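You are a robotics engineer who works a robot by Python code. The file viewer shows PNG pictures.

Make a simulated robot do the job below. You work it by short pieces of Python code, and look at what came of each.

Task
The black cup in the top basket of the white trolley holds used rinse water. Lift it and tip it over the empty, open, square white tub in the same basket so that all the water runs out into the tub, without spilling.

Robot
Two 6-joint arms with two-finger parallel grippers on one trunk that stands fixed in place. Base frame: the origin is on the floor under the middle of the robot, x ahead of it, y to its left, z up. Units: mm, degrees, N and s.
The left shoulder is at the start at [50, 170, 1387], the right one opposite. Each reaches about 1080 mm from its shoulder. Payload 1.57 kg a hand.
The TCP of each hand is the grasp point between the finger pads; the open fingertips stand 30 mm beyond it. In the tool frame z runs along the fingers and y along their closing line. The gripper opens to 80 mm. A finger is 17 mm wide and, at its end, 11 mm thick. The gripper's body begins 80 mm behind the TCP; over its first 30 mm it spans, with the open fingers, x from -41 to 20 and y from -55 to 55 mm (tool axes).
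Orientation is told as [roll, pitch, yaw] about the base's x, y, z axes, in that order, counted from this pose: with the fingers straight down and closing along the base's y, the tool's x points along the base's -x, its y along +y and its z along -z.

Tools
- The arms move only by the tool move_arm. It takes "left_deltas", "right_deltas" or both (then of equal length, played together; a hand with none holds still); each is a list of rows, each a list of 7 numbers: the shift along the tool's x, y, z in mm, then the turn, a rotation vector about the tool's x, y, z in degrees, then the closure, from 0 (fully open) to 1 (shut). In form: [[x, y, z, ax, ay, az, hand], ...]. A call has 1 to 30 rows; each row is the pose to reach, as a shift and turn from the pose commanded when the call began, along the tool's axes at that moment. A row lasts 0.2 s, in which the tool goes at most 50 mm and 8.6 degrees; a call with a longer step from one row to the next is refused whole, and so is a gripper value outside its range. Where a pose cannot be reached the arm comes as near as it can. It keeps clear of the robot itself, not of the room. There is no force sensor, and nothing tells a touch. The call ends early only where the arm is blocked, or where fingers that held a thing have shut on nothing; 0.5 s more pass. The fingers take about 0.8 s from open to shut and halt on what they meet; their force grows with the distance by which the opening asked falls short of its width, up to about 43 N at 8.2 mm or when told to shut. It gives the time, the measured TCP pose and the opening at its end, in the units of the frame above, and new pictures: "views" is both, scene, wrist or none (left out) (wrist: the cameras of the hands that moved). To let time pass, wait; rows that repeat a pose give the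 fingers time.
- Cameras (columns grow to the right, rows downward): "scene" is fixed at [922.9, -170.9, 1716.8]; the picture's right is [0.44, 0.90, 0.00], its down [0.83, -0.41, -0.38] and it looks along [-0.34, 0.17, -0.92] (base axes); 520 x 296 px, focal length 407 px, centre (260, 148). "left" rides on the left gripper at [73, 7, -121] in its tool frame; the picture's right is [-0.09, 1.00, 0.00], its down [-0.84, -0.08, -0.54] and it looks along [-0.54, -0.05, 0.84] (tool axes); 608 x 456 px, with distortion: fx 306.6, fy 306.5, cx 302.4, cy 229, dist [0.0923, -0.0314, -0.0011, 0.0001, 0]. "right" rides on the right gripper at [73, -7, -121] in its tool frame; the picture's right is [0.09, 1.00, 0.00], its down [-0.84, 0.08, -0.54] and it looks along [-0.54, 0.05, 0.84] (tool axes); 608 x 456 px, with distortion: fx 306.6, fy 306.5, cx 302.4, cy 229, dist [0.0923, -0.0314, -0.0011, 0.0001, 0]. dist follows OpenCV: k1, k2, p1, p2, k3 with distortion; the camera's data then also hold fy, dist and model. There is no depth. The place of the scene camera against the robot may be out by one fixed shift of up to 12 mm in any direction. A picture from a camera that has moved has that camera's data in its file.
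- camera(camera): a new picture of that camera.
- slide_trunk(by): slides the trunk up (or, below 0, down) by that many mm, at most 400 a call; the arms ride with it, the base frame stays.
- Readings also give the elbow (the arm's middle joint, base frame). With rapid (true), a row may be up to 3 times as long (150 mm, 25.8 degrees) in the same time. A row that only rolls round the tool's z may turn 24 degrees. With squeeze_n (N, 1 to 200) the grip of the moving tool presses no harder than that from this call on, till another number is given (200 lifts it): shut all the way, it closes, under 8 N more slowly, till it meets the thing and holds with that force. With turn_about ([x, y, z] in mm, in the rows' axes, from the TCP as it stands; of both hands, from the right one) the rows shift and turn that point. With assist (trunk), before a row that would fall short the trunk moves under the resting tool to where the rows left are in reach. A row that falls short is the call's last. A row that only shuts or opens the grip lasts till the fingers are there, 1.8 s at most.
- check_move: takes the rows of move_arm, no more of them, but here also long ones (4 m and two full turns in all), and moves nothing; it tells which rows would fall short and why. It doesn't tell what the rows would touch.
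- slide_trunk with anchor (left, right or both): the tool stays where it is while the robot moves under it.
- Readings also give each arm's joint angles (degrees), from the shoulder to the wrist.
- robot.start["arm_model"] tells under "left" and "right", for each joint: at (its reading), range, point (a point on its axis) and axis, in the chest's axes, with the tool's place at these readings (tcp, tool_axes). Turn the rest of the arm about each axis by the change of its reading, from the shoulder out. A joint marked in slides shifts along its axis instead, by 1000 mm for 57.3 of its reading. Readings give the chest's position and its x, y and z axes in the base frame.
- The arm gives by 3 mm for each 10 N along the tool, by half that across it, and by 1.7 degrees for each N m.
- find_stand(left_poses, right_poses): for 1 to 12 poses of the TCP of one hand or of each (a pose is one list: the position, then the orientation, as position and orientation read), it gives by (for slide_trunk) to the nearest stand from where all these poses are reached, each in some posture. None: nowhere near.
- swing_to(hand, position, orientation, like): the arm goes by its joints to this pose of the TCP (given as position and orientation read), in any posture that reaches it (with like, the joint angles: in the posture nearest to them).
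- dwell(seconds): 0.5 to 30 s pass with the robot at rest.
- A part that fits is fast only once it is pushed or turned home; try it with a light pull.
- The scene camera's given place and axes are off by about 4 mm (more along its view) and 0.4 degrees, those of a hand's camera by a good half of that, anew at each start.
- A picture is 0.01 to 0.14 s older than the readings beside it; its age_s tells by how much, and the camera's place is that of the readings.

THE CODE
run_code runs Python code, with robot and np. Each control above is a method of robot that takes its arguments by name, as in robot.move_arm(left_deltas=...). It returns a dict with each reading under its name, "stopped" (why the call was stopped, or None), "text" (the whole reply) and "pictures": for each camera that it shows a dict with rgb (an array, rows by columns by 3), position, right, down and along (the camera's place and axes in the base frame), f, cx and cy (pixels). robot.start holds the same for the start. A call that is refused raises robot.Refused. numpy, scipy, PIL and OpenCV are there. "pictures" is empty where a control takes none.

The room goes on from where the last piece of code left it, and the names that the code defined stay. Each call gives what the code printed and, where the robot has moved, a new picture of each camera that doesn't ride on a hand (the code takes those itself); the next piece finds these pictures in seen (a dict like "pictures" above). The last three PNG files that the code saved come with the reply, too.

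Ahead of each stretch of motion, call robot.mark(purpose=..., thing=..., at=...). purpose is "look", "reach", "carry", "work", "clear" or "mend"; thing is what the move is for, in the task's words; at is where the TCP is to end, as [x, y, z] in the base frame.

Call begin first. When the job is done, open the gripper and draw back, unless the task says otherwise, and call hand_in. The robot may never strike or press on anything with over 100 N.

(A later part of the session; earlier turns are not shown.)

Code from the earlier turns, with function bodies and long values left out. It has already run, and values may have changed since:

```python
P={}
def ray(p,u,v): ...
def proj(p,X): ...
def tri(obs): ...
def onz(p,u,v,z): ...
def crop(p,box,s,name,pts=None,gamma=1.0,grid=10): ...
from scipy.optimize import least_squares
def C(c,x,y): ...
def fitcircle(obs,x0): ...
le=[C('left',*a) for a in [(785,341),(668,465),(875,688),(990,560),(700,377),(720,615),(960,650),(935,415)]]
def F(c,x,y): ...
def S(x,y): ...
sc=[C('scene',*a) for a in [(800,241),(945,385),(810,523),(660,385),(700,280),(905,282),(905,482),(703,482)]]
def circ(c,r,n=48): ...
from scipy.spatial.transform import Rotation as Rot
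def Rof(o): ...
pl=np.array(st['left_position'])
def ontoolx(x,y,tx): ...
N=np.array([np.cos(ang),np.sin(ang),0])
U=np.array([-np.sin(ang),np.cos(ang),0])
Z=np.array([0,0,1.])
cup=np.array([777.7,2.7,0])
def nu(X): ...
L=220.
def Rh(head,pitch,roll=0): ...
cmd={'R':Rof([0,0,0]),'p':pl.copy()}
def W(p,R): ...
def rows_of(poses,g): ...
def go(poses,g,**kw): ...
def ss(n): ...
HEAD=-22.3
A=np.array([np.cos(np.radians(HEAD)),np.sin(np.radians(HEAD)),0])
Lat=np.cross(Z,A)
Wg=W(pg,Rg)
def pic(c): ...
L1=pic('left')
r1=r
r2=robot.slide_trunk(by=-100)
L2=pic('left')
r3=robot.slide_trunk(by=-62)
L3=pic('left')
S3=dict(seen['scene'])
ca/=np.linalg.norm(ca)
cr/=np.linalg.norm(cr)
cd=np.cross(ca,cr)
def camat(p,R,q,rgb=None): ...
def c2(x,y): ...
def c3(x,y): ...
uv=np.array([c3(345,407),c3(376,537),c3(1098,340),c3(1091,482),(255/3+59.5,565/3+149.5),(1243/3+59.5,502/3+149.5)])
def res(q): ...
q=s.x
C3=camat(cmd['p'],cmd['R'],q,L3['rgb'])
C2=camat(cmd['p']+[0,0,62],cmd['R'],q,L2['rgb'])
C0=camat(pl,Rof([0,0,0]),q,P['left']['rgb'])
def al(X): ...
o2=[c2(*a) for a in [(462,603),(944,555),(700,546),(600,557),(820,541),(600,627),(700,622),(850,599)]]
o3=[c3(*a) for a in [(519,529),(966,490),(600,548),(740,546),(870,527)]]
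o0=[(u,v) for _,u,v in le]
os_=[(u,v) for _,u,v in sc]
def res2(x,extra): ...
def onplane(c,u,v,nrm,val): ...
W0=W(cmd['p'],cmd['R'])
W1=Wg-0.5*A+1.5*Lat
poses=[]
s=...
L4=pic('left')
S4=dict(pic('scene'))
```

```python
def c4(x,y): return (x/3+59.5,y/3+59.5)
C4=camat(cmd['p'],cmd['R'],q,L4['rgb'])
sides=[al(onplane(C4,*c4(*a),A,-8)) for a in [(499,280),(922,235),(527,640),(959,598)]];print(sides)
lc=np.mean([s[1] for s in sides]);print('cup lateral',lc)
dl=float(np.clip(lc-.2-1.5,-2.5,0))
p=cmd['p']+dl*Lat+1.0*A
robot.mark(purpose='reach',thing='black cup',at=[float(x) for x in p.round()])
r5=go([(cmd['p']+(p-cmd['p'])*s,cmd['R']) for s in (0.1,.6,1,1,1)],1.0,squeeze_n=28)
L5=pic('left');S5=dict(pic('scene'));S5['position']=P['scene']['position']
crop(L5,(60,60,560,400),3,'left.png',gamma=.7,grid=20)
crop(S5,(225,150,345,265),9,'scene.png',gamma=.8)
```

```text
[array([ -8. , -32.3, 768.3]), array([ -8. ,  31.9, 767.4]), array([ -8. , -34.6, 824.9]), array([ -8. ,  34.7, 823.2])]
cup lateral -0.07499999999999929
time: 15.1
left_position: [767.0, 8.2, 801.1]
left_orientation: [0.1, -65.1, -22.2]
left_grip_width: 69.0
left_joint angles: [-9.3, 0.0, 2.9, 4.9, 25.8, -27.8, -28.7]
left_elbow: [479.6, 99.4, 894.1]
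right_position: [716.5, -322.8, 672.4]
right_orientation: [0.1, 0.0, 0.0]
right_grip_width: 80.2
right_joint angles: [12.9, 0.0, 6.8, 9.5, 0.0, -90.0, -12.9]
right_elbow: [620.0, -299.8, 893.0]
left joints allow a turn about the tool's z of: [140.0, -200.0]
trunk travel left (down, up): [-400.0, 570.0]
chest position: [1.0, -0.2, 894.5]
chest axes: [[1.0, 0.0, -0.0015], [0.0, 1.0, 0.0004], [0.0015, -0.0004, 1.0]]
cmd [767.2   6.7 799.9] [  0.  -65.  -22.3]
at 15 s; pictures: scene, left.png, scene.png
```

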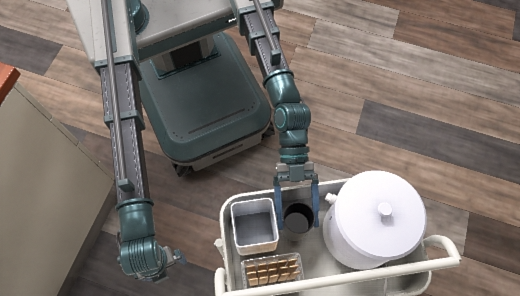

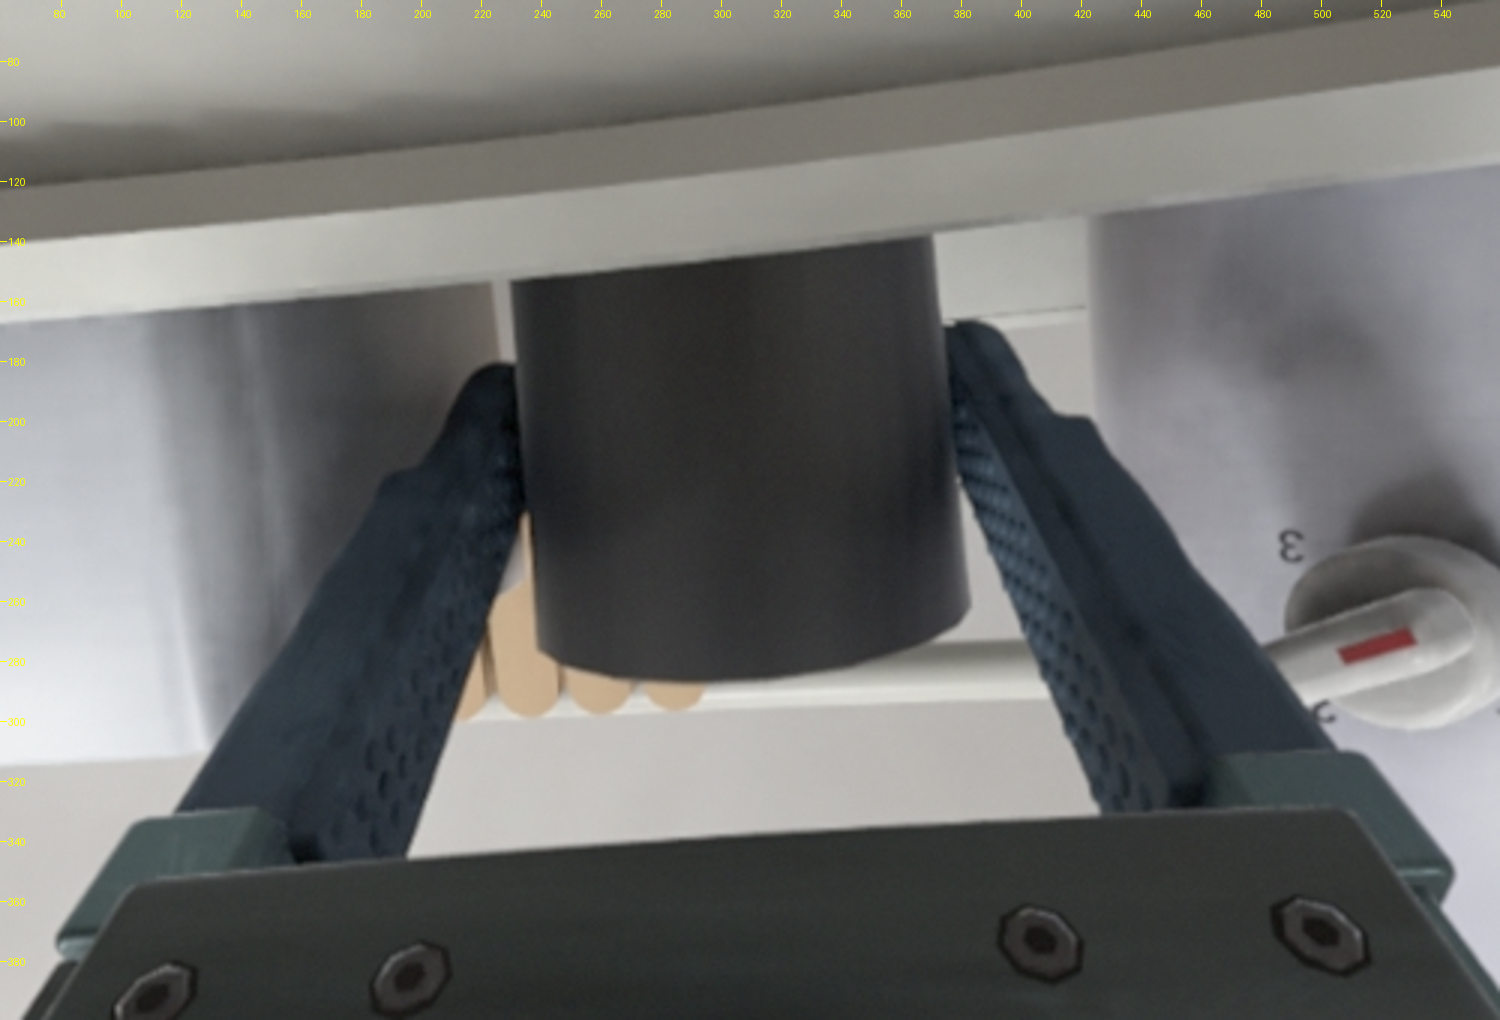

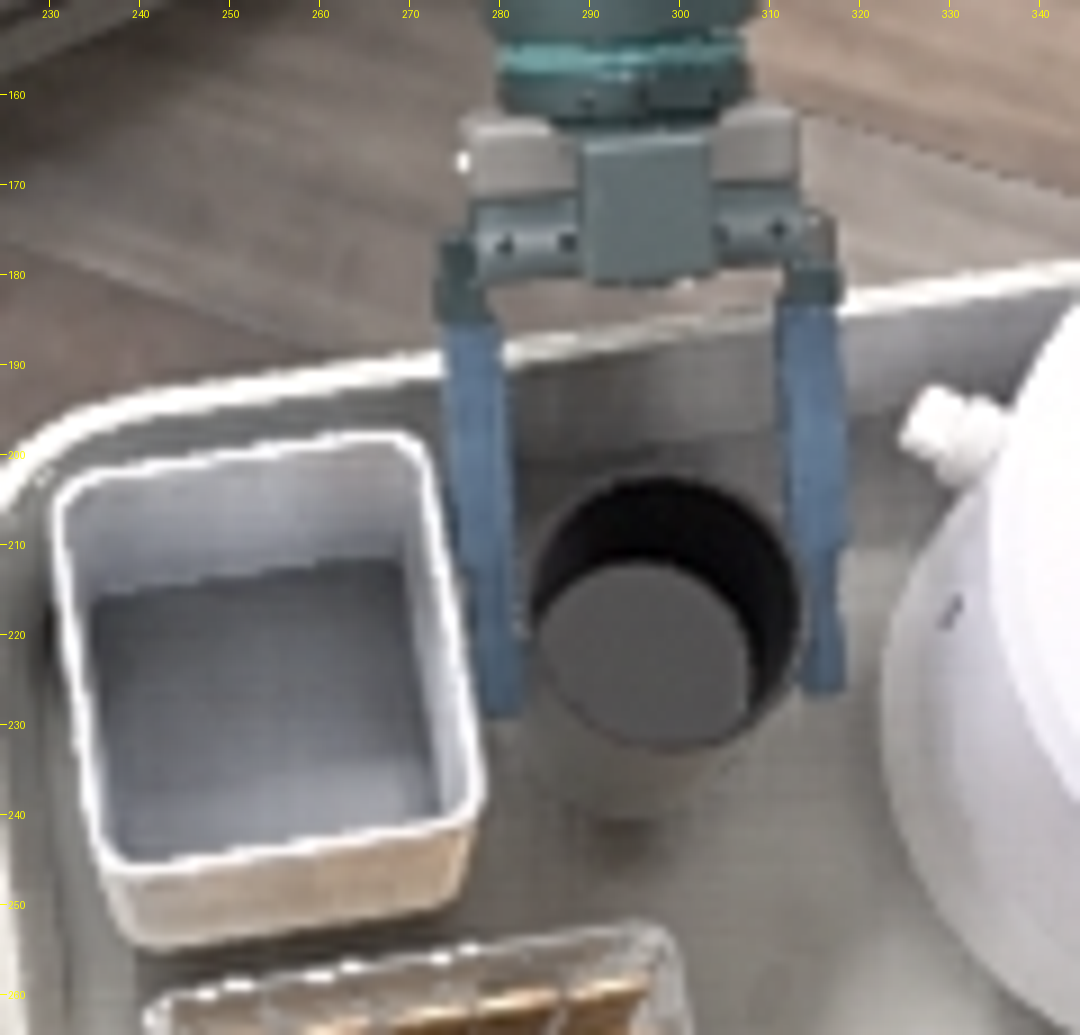

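```python
from scipy.spatial import cKDTree
from scipy.interpolate import PchipInterpolator as PI
G={'p':cmd['p'].copy(),'R':cmd['R'].copy()}
cc=np.array([777.5,2.7,824.3])
rim_t=G['R'].T@(cc-G['p']);ax_t=G['R'].T@Z
cupP=np.vstack([circ([cc[0],cc[1],z],31+4.2*(z-708)/116,40) for z in np.linspace(708,824.3,24)])
cup_t=(cupP-G['p'])@G['R']
def boxp(lo,hi,st=4):
    g=np.stack(np.meshgrid(*[np.linspace(a,b,max(2,int((b-a)/st)+1)) for a,b in zip(lo,hi)],indexing='ij'),-1).reshape(-1,3)
    return g[(np.isclose(g,lo)|np.isclose(g,hi)).any(1)]
hand_t=np.vstack([boxp([-8.5,34,-8],[8.5,45.5,30]),boxp([-8.5,-45.5,-8],[8.5,-34,30]),boxp([-9,34,-80],[9,49.5,-8]),boxp([-9,-49.5,-80],[9,-34,-8]),boxp([-41,-55,-110],[20,55,-78]),boxp([-55,-45,-260],[45,45,-110],8),boxp([30,-12,-150],[92,26,-105])])
def frm(X): X=np.atleast_2d(X);return cup+X[:,:1]*N+X[:,1:2]*U+X[:,2:]*Z
tb=boxp([-56,-147,710],[46,-50.5,824.5],3);tb=tb[np.isclose(tb[:,0],-56)|np.isclose(tb[:,0],46)|np.isclose(tb[:,1],-147)|np.isclose(tb[:,1],-50.5)]
OB={'tub':cKDTree(frm(tb)),'pot':cKDTree(np.vstack([circ([853.5,141,z],91,150) for z in np.arange(710,910,4)])),'knob':cKDTree(frm(boxp([-47,64,810],[-20,90,836]))),
'sticks':cKDTree(frm(np.vstack([boxp([70,-140,710],[125,-12,808]),boxp([88,-132,808],[122,-20,879])]))),'rim':cKDTree(frm(boxp([-90,-170,765],[-78,250,778])))}
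def lip(p,R):
    a=R@ax_t;d=-Z+a*a[2]
    d=d/np.linalg.norm(d) if np.linalg.norm(d)>1e-3 else -R[:,1]
    return p+R@rim_t+34*d,np.degrees(np.arccos(np.clip(a[2],-1,1))),np.degrees(np.arctan2(-a@N,-a@U))
def clear(p,R):
    X=np.vstack([cup_t,hand_t])@R.T+p
    return {k:int(t.query(X)[0].min()) for k,t in OB.items()}
def pose_lip(rho,h,psi,ln,lu,zw):
    R=Rh(h,psi,rho);p=np.array([0,0,zw])+L*R[:,2]
    l=lip(p,R)[0];p[:2]+=(frm([ln,lu,0])[0]-l)[:2];return p,R
zw0=W(G['p'],G['R'])[2]
for lift in (100,):
  for rho,h,psi,ln,lu in [(20,-20,24,1,-50),(40,-16,24,1,-65),(60,-11,24,1,-77),(70,-9,24,0,-80),(80,-7,24,0,-82),(90,-5,24,0,-84),(100,-4,24,0,-86),(115,-4,23,0,-90),(130,-4,22,0,-94),(140,-4,21.5,0,-96)]:
    p,R=pose_lip(rho,h,psi,ln,lu,zw0+lift);l,t,az=lip(p,R)
    print(rho,'tcp',nu(p),'lip',nu(l),'tilt %.0f az %.0f'%(t,az),clear(p,R))
# water held against tilt
g=np.stack(np.meshgrid(np.arange(-34,34.1,1),np.arange(-34,34.1,1),np.arange(714,824.3,1)),-1).reshape(-1,3)
g=g[np.hypot(g[:,0],g[:,1])<29.4+(g[:,2]-749)*.048];print('ml',(g[:,2]<749).sum()/1e3)
for t in range(55,92,4):
    a=np.radians(t);print(t,((g[:,2]-824.3)*np.cos(a)-(g[:,0]-33)*np.sin(a)<0).sum()/1e3,end='; ')
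```

```text
20 tcp [ -3.   -8.8 903.4] lip [  1.  -50.  915.9] tilt 18 az 10 {'tub': 30, 'pot': 17, 'knob': 26, 'sticks': 33, 'rim': 69}
40 tcp [ -3.4 -21.  903.4] lip [  1.  -65.  902.3] tilt 36 az 9 {'tub': 34, 'pot': 9, 'knob': 20, 'sticks': 40, 'rim': 77}
60 tcp [ -4.  -34.9 903.4] lip [  1.  -77.  888.4] tilt 54 az 8 {'tub': 26, 'pot': 10, 'knob': 27, 'sticks': 45, 'rim': 88}
70 tcp [ -4.8 -40.4 903.4] lip [  0.  -80.  881.8] tilt 63 az 9 {'tub': 25, 'pot': 12, 'knob': 31, 'sticks': 45, 'rim': 95}
80 tcp [ -4.7 -45.8 903.4] lip [ -0.  -82.  875.7] tilt 72 az 10 {'tub': 25, 'pot': 16, 'knob': 36, 'sticks': 44, 'rim': 94}
90 tcp [ -4.5 -52.1 903.4] lip [  0.  -84.  870.2] tilt 80 az 11 {'tub': 25, 'pot': 24, 'knob': 44, 'sticks': 42, 'rim': 94}
100 tcp [ -3.9 -58.9 903.4] lip [  0.  -86.  865.5] tilt 88 az 13 {'tub': 25, 'pot': 32, 'knob': 55, 'sticks': 40, 'rim': 94}
115 tcp [ -3.3 -71.2 906.9] lip [ -0.  -90.  863.4] tilt 101 az 20 {'tub': 30, 'pot': 41, 'knob': 82, 'sticks': 37, 'rim': 97}
130 tcp [ -4.4 -83.8 910.5] lip [ -0.  -94.  863.3] tilt 112 az 28 {'tub': 38, 'pot': 57, 'knob': 111, 'sticks': 42, 'rim': 98}
140 tcp [ -6.  -91.  912.3] lip [  0.  -96.  863.8] tilt 119 az 35 {'tub': 44, 'pot': 73, 'knob': 122, 'sticks': 46, 'rim': 101}
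ml 89.547
55 175.587; 59 154.217; 63 128.087; 67 100.335; 71 73.625; 75 49.135; 79 27.682; 83 10.494; 87 0.156; 91 0.0;
at 15 s; pictures: none, as the robot has not moved
```

```python
LIFT=105
robot.mark(purpose='carry',thing='black cup',at=[767,7,905])
r6=robot.slide_trunk(by=LIFT);print(r6['text']);cmd['p'][2]+=LIFT
L6=pic('left');S6=dict(pic('scene'));S6['position']=P['scene']['position']
zw=zw0+LIFT
l0=nu(lip(cmd['p'],cmd['R'])[0]);print(l0)
K=np.array([(0,HEAD,25,l0[0],l0[1]),(20,-20.5,23,0,-57),(40,-17.5,23,0,-77),(60,-13,25,0,-86),(70,-11,26,-1,-88),(80,-9,26.7,-1,-89),(90,-7.5,27,-1,-90),(100,-6.5,27,-1,-91),(115,-6,26.5,-1,-94),(135,-6,26,-2,-97)])
Kf=PI(K[:,0],K[:,1:])
def pp(rho): return pose_lip(rho,*Kf(rho),zw)
for rho in [0,5,10,15,20,30,40,50,60,70,80,90,100,115,135]:
    p,R=pp(rho);l,t,az=lip(p,R);print(rho,'tcp',nu(p),'lip',nu(l),'tilt %.0f az %.0f'%(t,az),clear(p,R))
print(robot.check_move(left_deltas=rows_of([pp(x) for x in np.linspace(5,135,27)],1))['text'])
ends=np.vstack([cup_t[:40],cup_t[-40:]])
crop(camat(cmd['p'],cmd['R'],q,L6['rgb']),(60,0,560,360),3,'left.png',ends@cmd['R'].T+cmd['p'],gamma=.7,grid=20)
crop(S6,(225,140,345,265),9,'scene.png',ends@cmd['R'].T+cmd['p'],gamma=.8)
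```

```text
time: 16.9
left_position: [765.7, 7.3, 905.1]
left_orientation: [0.0, -65.2, -22.2]
left_grip_width: 69.0
left_joint angles: [-9.3, 0.0, 2.9, 4.9, 25.9, -27.6, -28.8]
left_elbow: [478.7, 99.2, 1001.1]
right_position: [717.5, -323.2, 777.3]
right_orientation: [0.1, 0.0, 0.0]
right_grip_width: 80.2
right_joint angles: [12.9, 0.0, 6.8, 9.5, 0.0, -90.0, -12.9]
right_elbow: [622.1, -301.0, 998.3]
trunk travel left (down, up): [-505.0, 465.0]
chest position: [2.4, -0.8, 997.5]
chest axes: [[1.0, 0.0, -0.0015], [0.0, 1.0, 0.0004], [0.0015, -0.0004, 1.0]]
[ -3.2 -33.9 929.3]
0 tcp [-1.130e+01  7.000e-01  9.049e+02] lip [ -3.2 -33.9 929.3] tilt 0 az 91 {'tub': 19, 'pot': 20, 'knob': 35, 'sticks': 40, 'rim': 58}
5 tcp [ -3.9  -4.2 907.5] lip [ -2.  -40.  929.2] tilt 5 az 15 {'tub': 20, 'pot': 24, 'knob': 37, 'sticks': 32, 'rim': 67}
10 tcp [ -2.4  -8.2 909.7] lip [ -1.  -45.9 928.6] tilt 9 az 15 {'tub': 22, 'pot': 27, 'knob': 36, 'sticks': 31, 'rim': 71}
15 tcp [ -1.6 -12.2 911.3] lip [-3.000e-01 -5.150e+01  9.271e+02] tilt 14 az 14 {'tub': 24, 'pot': 27, 'knob': 35, 'sticks': 30, 'rim': 74}
20 tcp [ -1.6 -16.1 911.9] lip [  0.  -57.  924.6] tilt 18 az 13 {'tub': 26, 'pot': 24, 'knob': 34, 'sticks': 31, 'rim': 76}
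30 tcp [ -2.1 -25.1 911.9] lip [ -0.  -68.1 917.8] tilt 27 az 12 {'tub': 28, 'pot': 23, 'knob': 33, 'sticks': 32, 'rim': 80}
40 tcp [ -2.3 -33.1 911.9] lip [ -0.  -77.  910.8] tilt 36 az 12 {'tub': 30, 'pot': 21, 'knob': 34, 'sticks': 35, 'rim': 85}
50 tcp [ -3.2 -38.7 909.3] lip [ -0.  -82.4 901.1] tilt 45 az 10 {'tub': 32, 'pot': 19, 'knob': 34, 'sticks': 40, 'rim': 87}
60 tcp [ -3.9 -43.6 904.9] lip [  0.  -86.  889.9] tilt 54 az 9 {'tub': 29, 'pot': 19, 'knob': 35, 'sticks': 43, 'rim': 89}
70 tcp [ -5.  -47.9 901.5] lip [ -1.  -88.  879.8] tilt 62 az 10 {'tub': 23, 'pot': 20, 'knob': 36, 'sticks': 43, 'rim': 93}
80 tcp [ -4.7 -52.2 899. ] lip [ -1.  -89.  871.4] tilt 71 az 11 {'tub': 19, 'pot': 23, 'knob': 39, 'sticks': 42, 'rim': 90}
90 tcp [ -4.  -57.2 898. ] lip [ -1.  -90.  864.9] tilt 79 az 13 {'tub': 19, 'pot': 29, 'knob': 45, 'sticks': 39, 'rim': 90}
100 tcp [ -3.3 -62.9 898. ] lip [ -1.  -91.  860.2] tilt 87 az 16 {'tub': 20, 'pot': 35, 'knob': 55, 'sticks': 35, 'rim': 90}
115 tcp [ -2.7 -73.9 899.7] lip [ -1.  -94.  856.3] tilt 99 az 22 {'tub': 24, 'pot': 44, 'knob': 79, 'sticks': 29, 'rim': 93}
135 tcp [ -5.  -87.6 901.5] lip [ -2.  -97.  853.4] tilt 113 az 35 {'tub': 30, 'pot': 63, 'knob': 112, 'sticks': 31, 'rim': 97}
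every row is in reach
at 17 s; pictures: scene, left.png, scene.png
```

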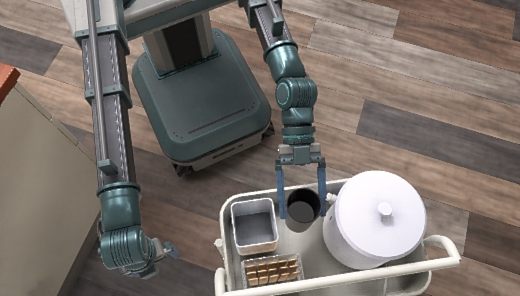

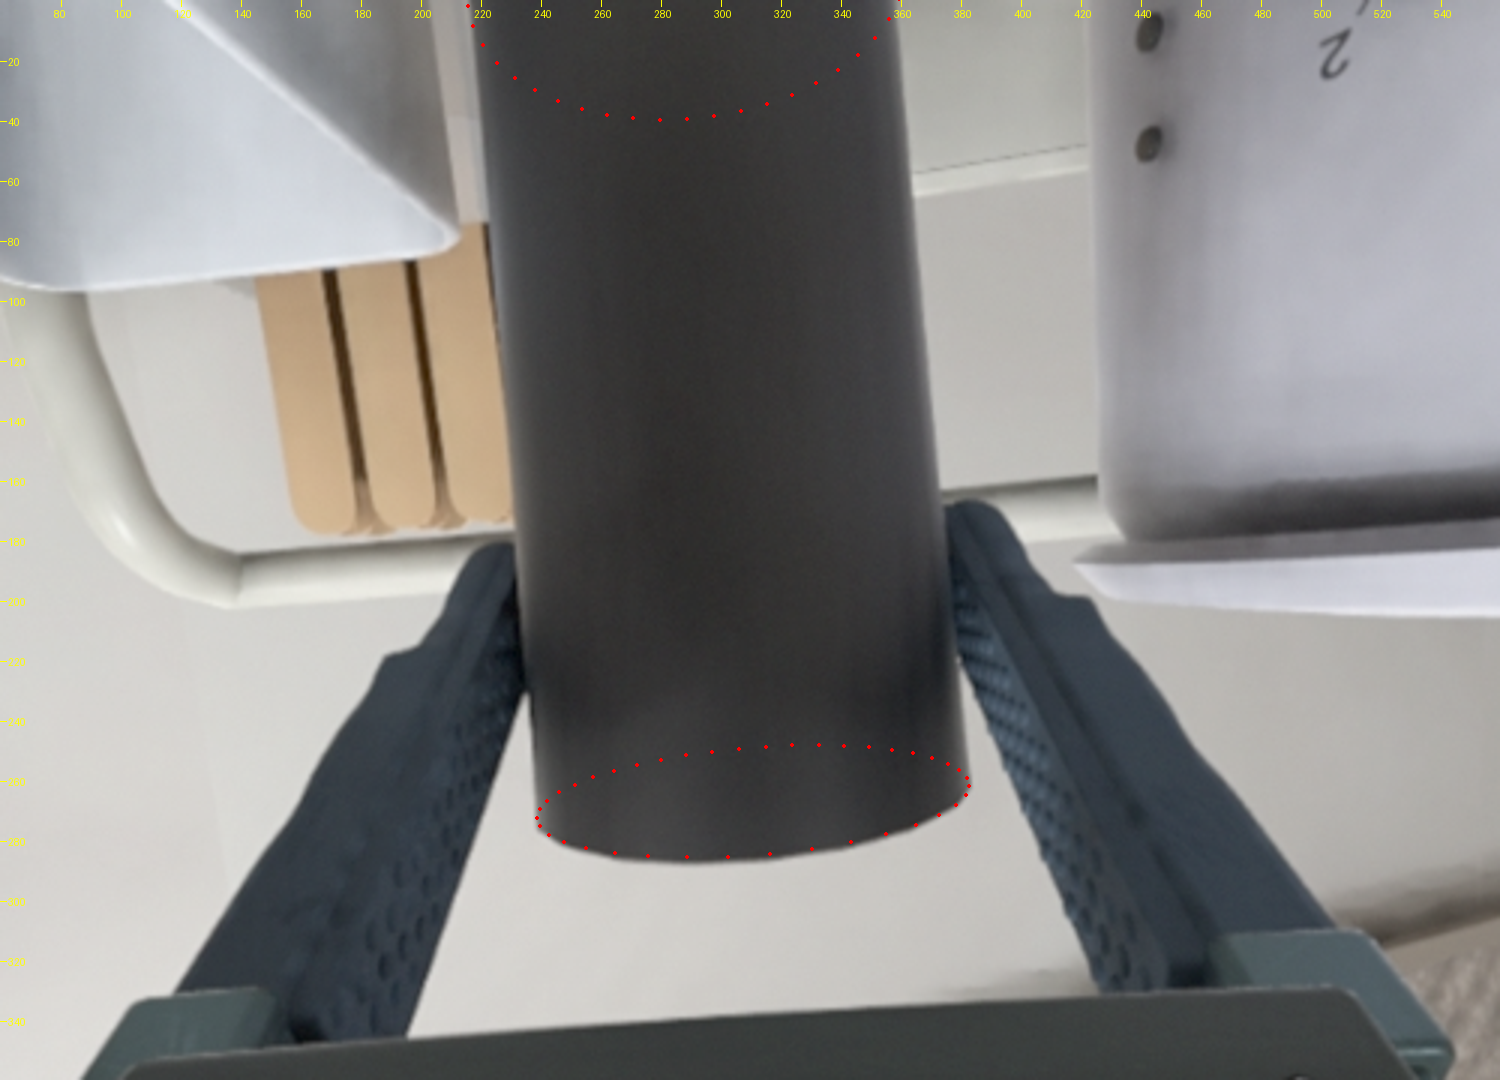

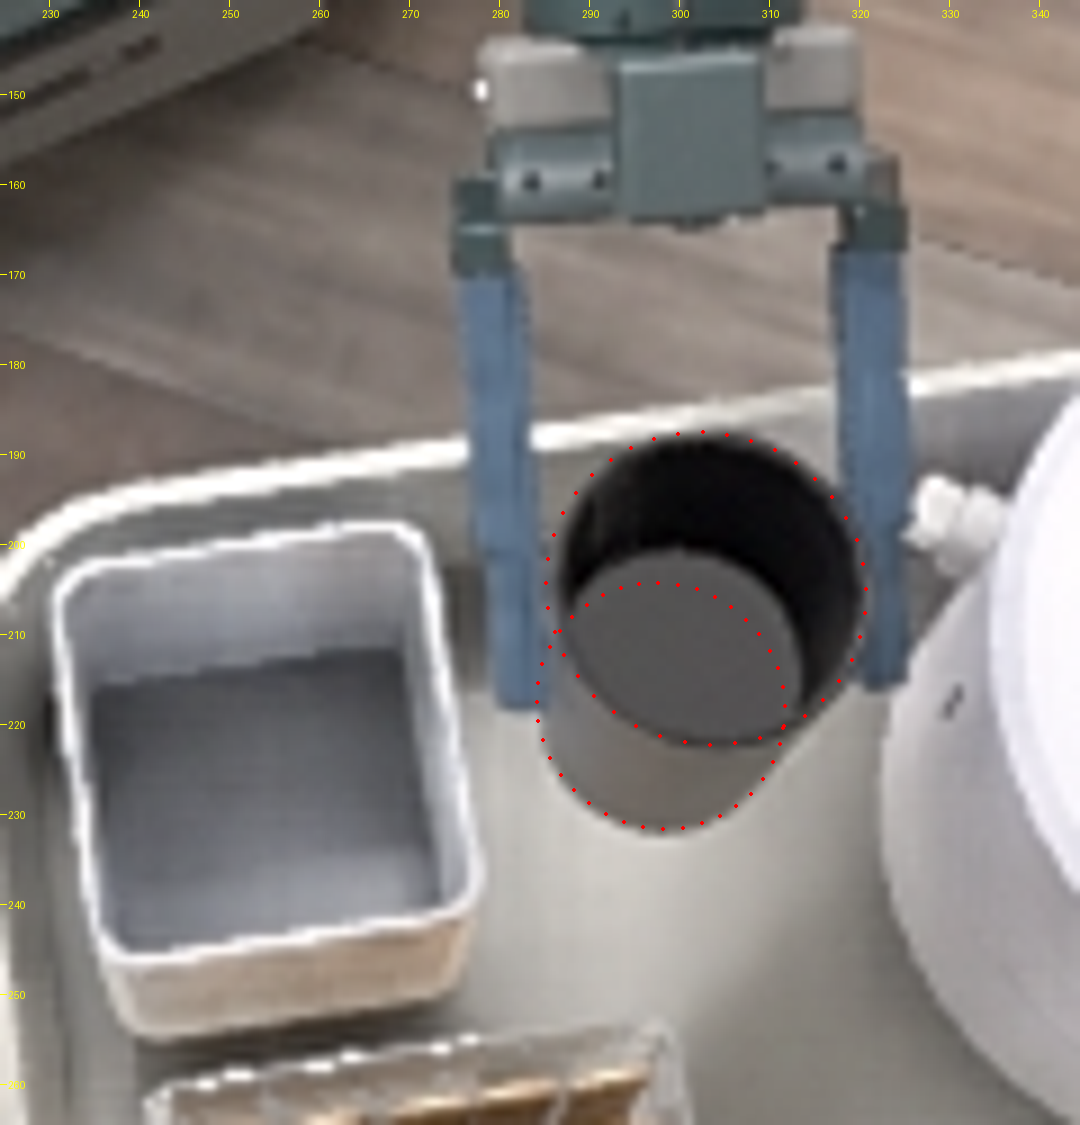

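```python
KW=[[0,HEAD,25,*W(cmd['p'],cmd['R'])[:2]]]
for k in K[1:]:
    p,R=pp(k[0]); w=W(p,R)-N*{20:5,40:2}.get(int(k[0]),0); KW.append([k[0],k[1],k[2],*w[:2]])
KW=np.array(KW);KWf=PI(KW[:,0],KW[:,1:])
def pw(rho):
    h,psi,x,y=KWf(rho);R=Rh(h,psi,rho);return np.array([x,y,zw])+L*R[:,2],R
rh=66*ss(18)
mc=min(min(clear(*pw(x)).values()) for x in np.arange(0,135.1,5));print('min clear',mc);assert mc>12
poses=[pw(x) for x in rh]
robot.mark(purpose='carry',thing='black cup',at=[float(x) for x in poses[-1][0].round()])
r7=go(poses,1)
def look(model=True):
    Lx=pic('left');Sx=dict(pic('scene'));Sx['position']=P['scene']['position']
    X=ends@cmd['R'].T+cmd['p'] if model else None
    crop(camat(cmd['p'],cmd['R'],q,Lx['rgb']),(0,0,608,456),2,'left.png',X,gamma=.7,grid=0)
    crop(Sx,(215,150,345,275),8,'scene.png',X,gamma=.8)
    return Lx,Sx
L7,S7=look()
print(lip(np.array(r7['left_position']),Rof(r7['left_orientation'])))
```

```text
min clear 19
time: 20.6
left_position: [759.2, -39.4, 902.3]
left_orientation: [62.6, -21.7, -91.0]
left_grip_width: 69.0
left_joint angles: [-18.2, 0.0, 3.1, 4.9, -13.1, -26.0, -51.3]
left_elbow: [467.7, 34.1, 999.6]
right_position: [717.5, -323.3, 777.4]
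right_orientation: [0.1, 0.0, 0.0]
right_grip_width: 80.2
right_joint angles: [12.9, 0.0, 6.8, 9.5, 0.0, -90.0, -12.9]
right_elbow: [622.1, -301.0, 998.3]
left joints allow a turn about the tool's z of: [120.0, -220.0]
trunk travel left (down, up): [-505.0, 465.0]
chest position: [2.4, -0.9, 997.5]
chest axes: [[1.0, 0.0, -0.0015], [0.0, 1.0, 0.0005], [0.0015, -0.0005, 1.0]]
cmd [759.5 -40.1 902.8] [ 62.3 -21.5 -90.9]
(array([750.68732599, -79.80071385, 883.34342826]), np.float64(58.94836971498298), np.float64(9.6741964461101))
at 21 s; pictures: scene, left.png, scene.png
```

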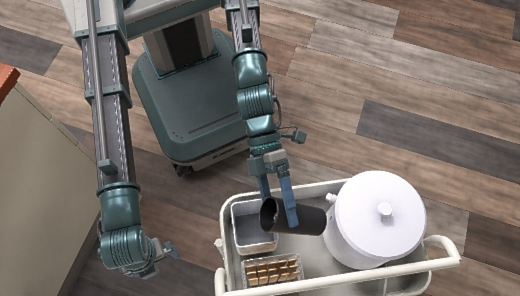

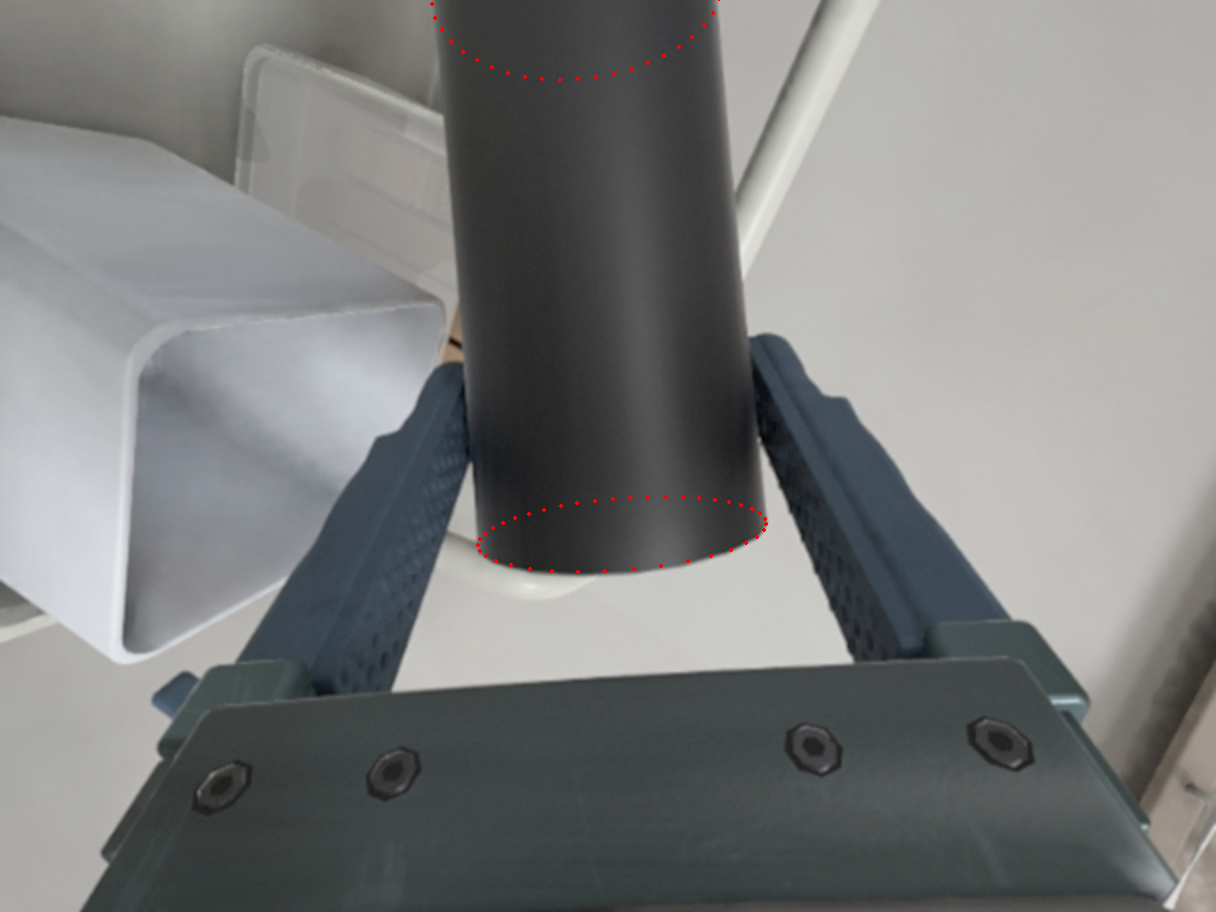

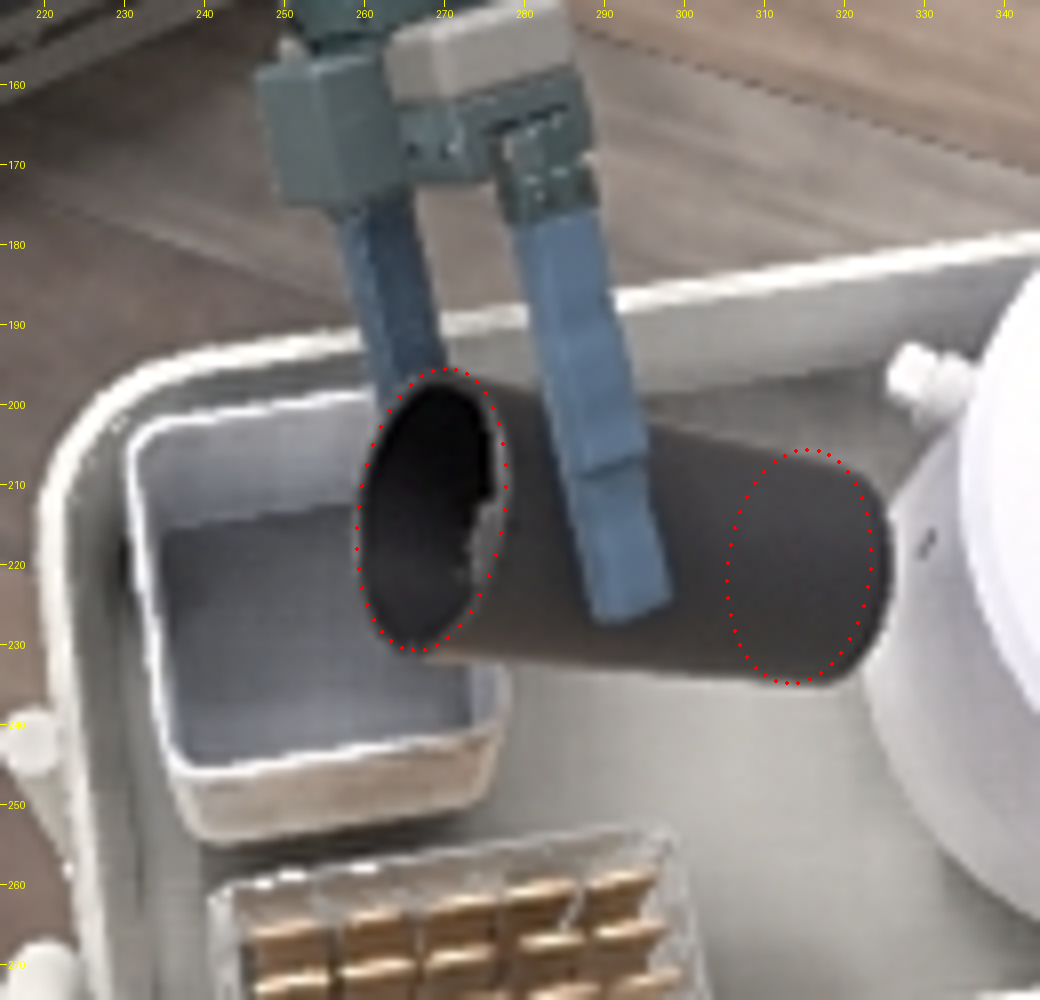

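```python
rh=PI([0,1,5,29,30],[66,67,74,101.3,102])(np.arange(1,31))
robot.mark(purpose='work',thing='black cup, pouring into the white tub',at=[float(x) for x in pw(135)[0].round()])
r8=go([pw(x) for x in rh],1)
L8,S8=look(False)
import shutil;shutil.copy('scene.png','mid.png')
r9=go([pw(x) for x in 102+33*ss(10)],1)
robot.dwell(seconds=1.5)
L9,S9=look(False)
```

```text
time: 27.4
left_position: [753.8, -57.1, 898.5]
left_orientation: [62.7, 10.6, -102.0]
left_grip_width: 68.9
left_joint angles: [-21.9, 0.0, 3.3, 5.1, -27.8, -30.5, -70.4]
left_elbow: [463.9, 3.6, 996.6]
right_position: [717.2, -323.3, 777.4]
right_orientation: [0.1, 0.0, 0.0]
right_grip_width: 80.2
right_joint angles: [12.9, 0.0, 6.8, 9.5, 0.0, -90.0, -12.9]
right_elbow: [616.2, -300.1, 999.7]
left joints allow a turn about the tool's z of: [100.0, -240.0]
trunk travel left (down, up): [-505.0, 465.0]
chest position: [2.3, -0.9, 997.5]
chest axes: [[1.0, 0.0, -0.0014], [0.0, 1.0, 0.0005], [0.0014, -0.0005, 1.0]]
cmd [755.5 -57.8 898.1] [  62.5   10.7 -101.9]
time: 30.4
left_position: [745.7, -79.0, 901.2]
left_orientation: [55.7, 39.3, -119.4]
left_grip_width: 68.5
left_joint angles: [-24.6, 0.0, 3.3, 5.1, -33.7, -31.5, -96.8]
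left_elbow: [456.8, -16.5, 1000.1]
right_position: [717.3, -323.4, 777.4]
right_orientation: [0.1, 0.0, 0.0]
right_grip_width: 80.2
right_joint angles: [12.9, 0.0, 6.8, 9.5, 0.0, -90.0, -12.9]
right_elbow: [616.2, -300.1, 999.7]
left joints allow a turn about the tool's z of: [70.0, -270.0]
trunk travel left (down, up): [-505.0, 465.0]
chest position: [2.3, -1.0, 997.5]
chest axes: [[1.0, 0.0, -0.0014], [0.0, 1.0, 0.0006], [0.0014, -0.0006, 1.0]]
cmd [746.9 -79.4 901.5] [  55.4   39.5 -119.7]
at 32 s; pictures: scene, mid.png, left.png, scene.png
```

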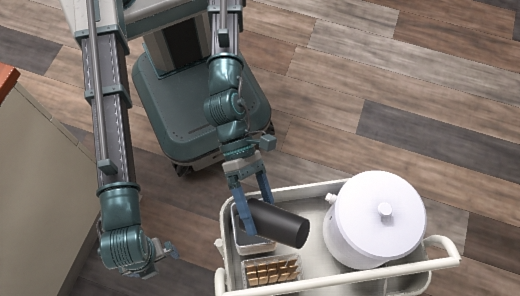

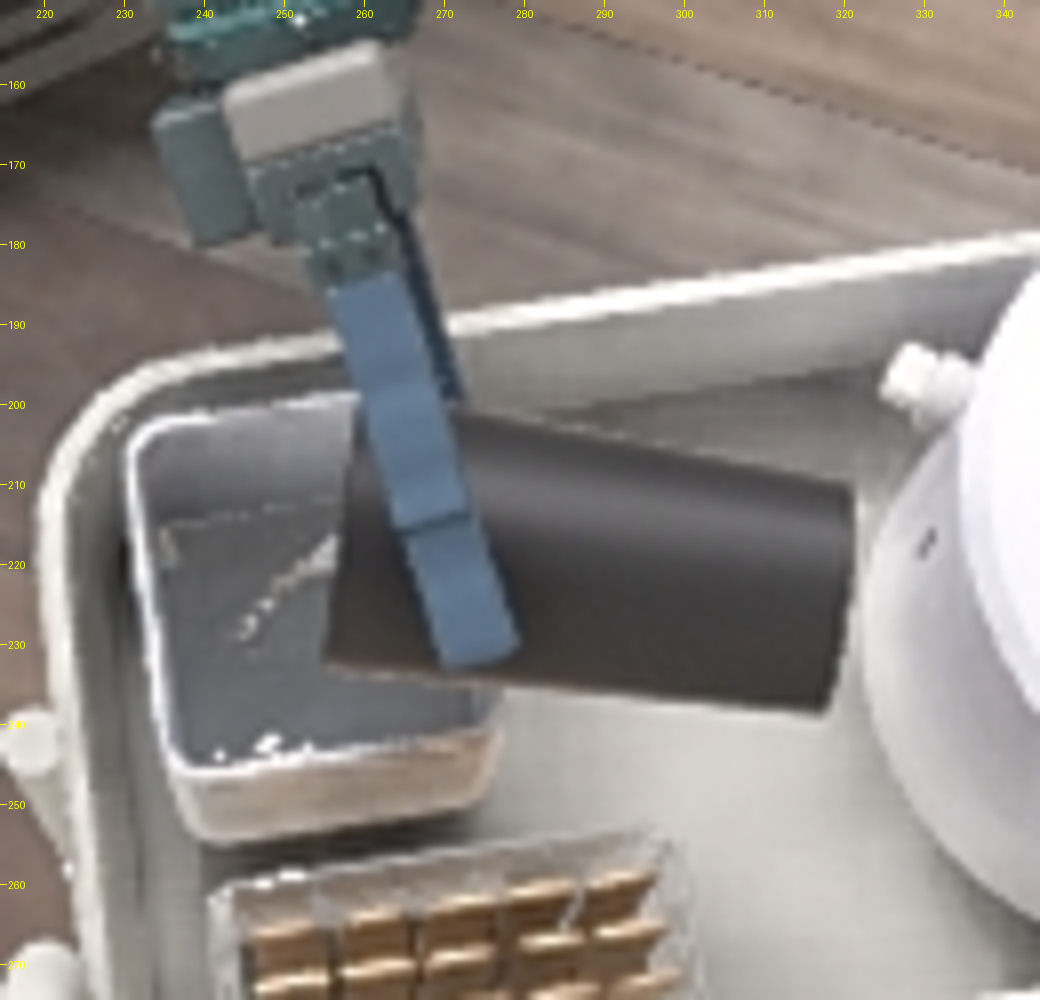

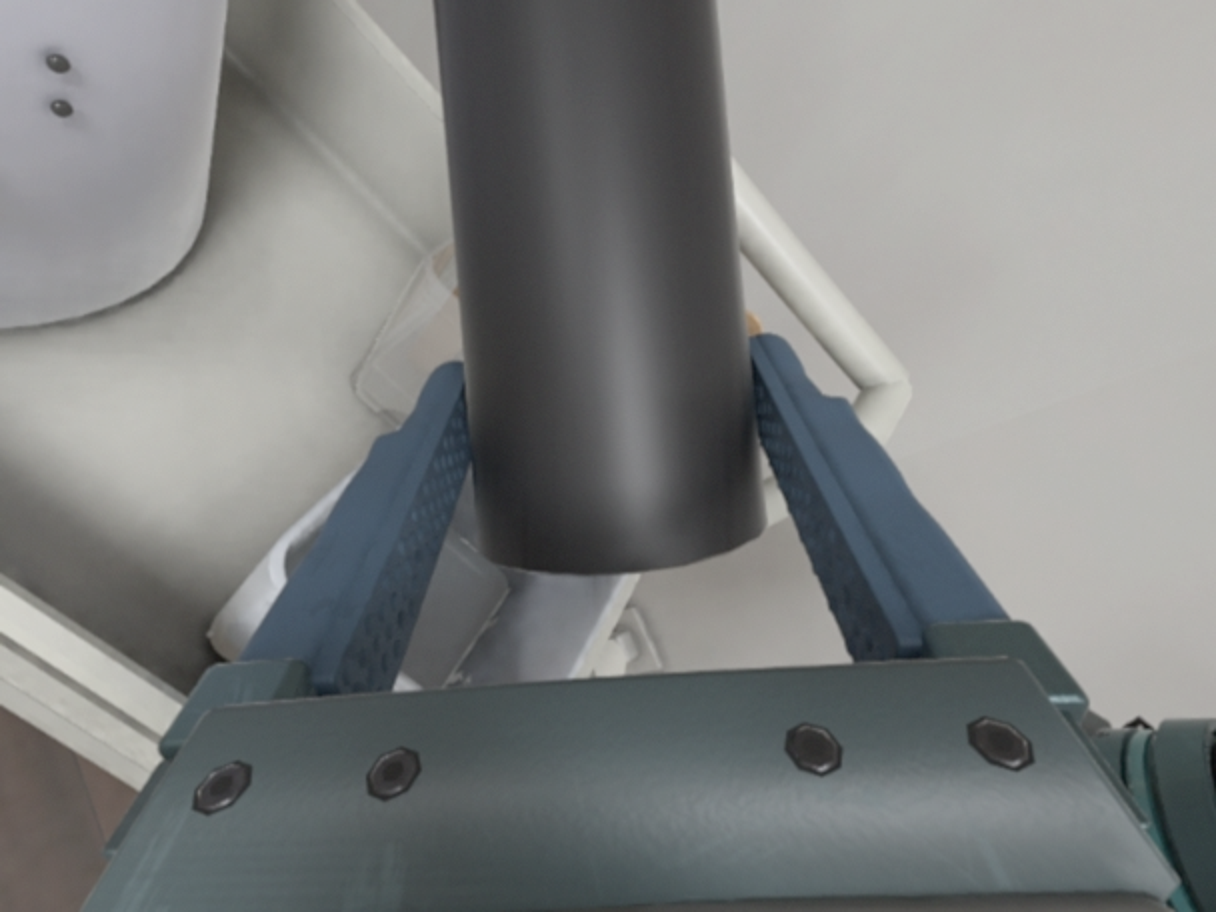

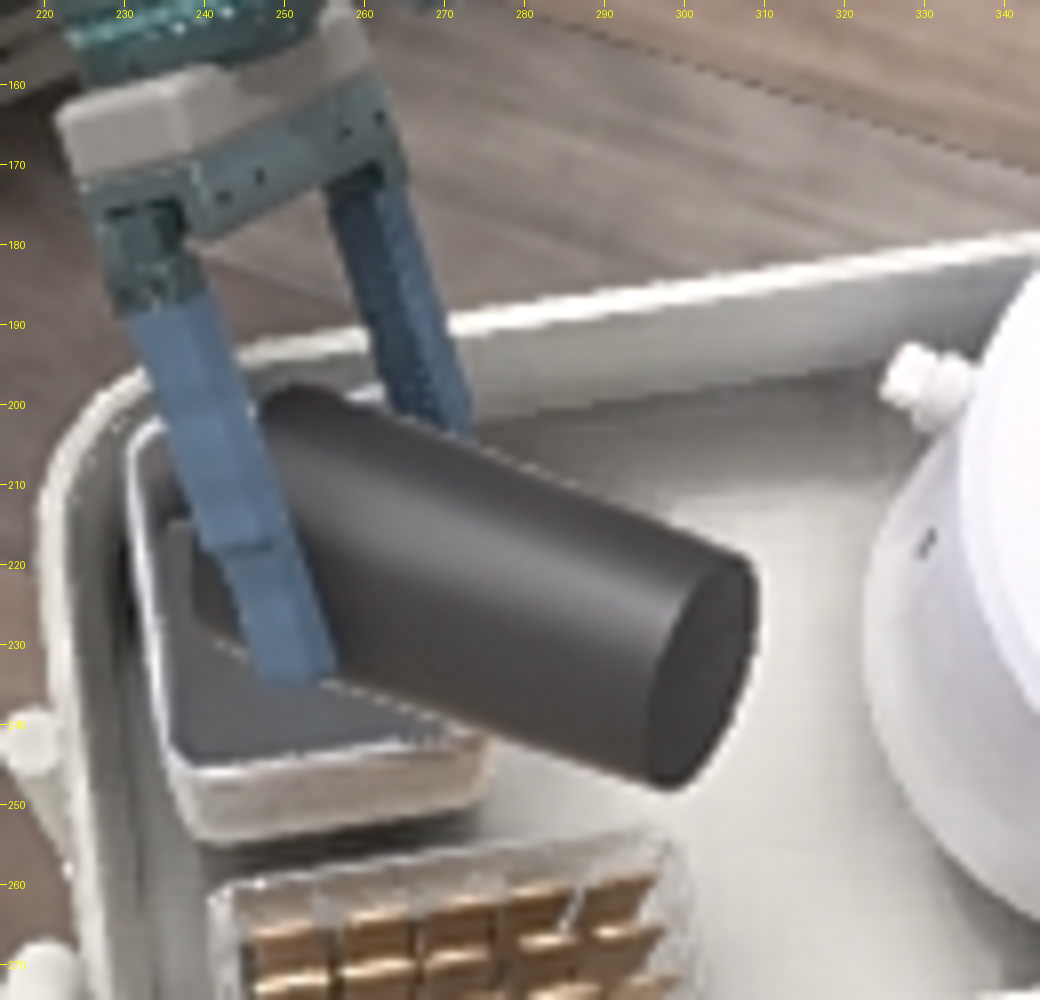

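```python
robot.mark(purpose='carry',thing='black cup',at=[767,7,800])
r10=go([pw(x) for x in 135*(1-ss(26))],1)
L10,S10=look(True)
crop(S10,(215,150,345,275),8,'plain.png',gamma=.55)
```

```text
time: 37.4
left_position: [765.7, 7.5, 905.3]
left_orientation: [0.2, -65.3, -22.4]
left_grip_width: 68.5
left_joint angles: [-9.2, 0.0, 3.1, 4.7, 26.4, -27.7, -29.3]
left_elbow: [481.5, 99.0, 1000.1]
right_position: [717.2, -323.2, 777.5]
right_orientation: [0.1, 0.0, 0.0]
right_grip_width: 80.2
right_joint angles: [12.9, 0.0, 6.8, 9.5, 0.0, -90.0, -12.9]
right_elbow: [616.2, -300.1, 999.7]
left joints allow a turn about the tool's z of: [140.0, -200.0]
trunk travel left (down, up): [-505.0, 465.0]
chest position: [2.3, -0.8, 997.5]
chest axes: [[1.0, 0.0, -0.0014], [0.0, 1.0, 0.0004], [0.0014, -0.0004, 1.0]]
cmd [767.2   6.7 904.9] [  0.  -65.  -22.3]
at 37 s; pictures: scene, left.png, scene.png, plain.png
```

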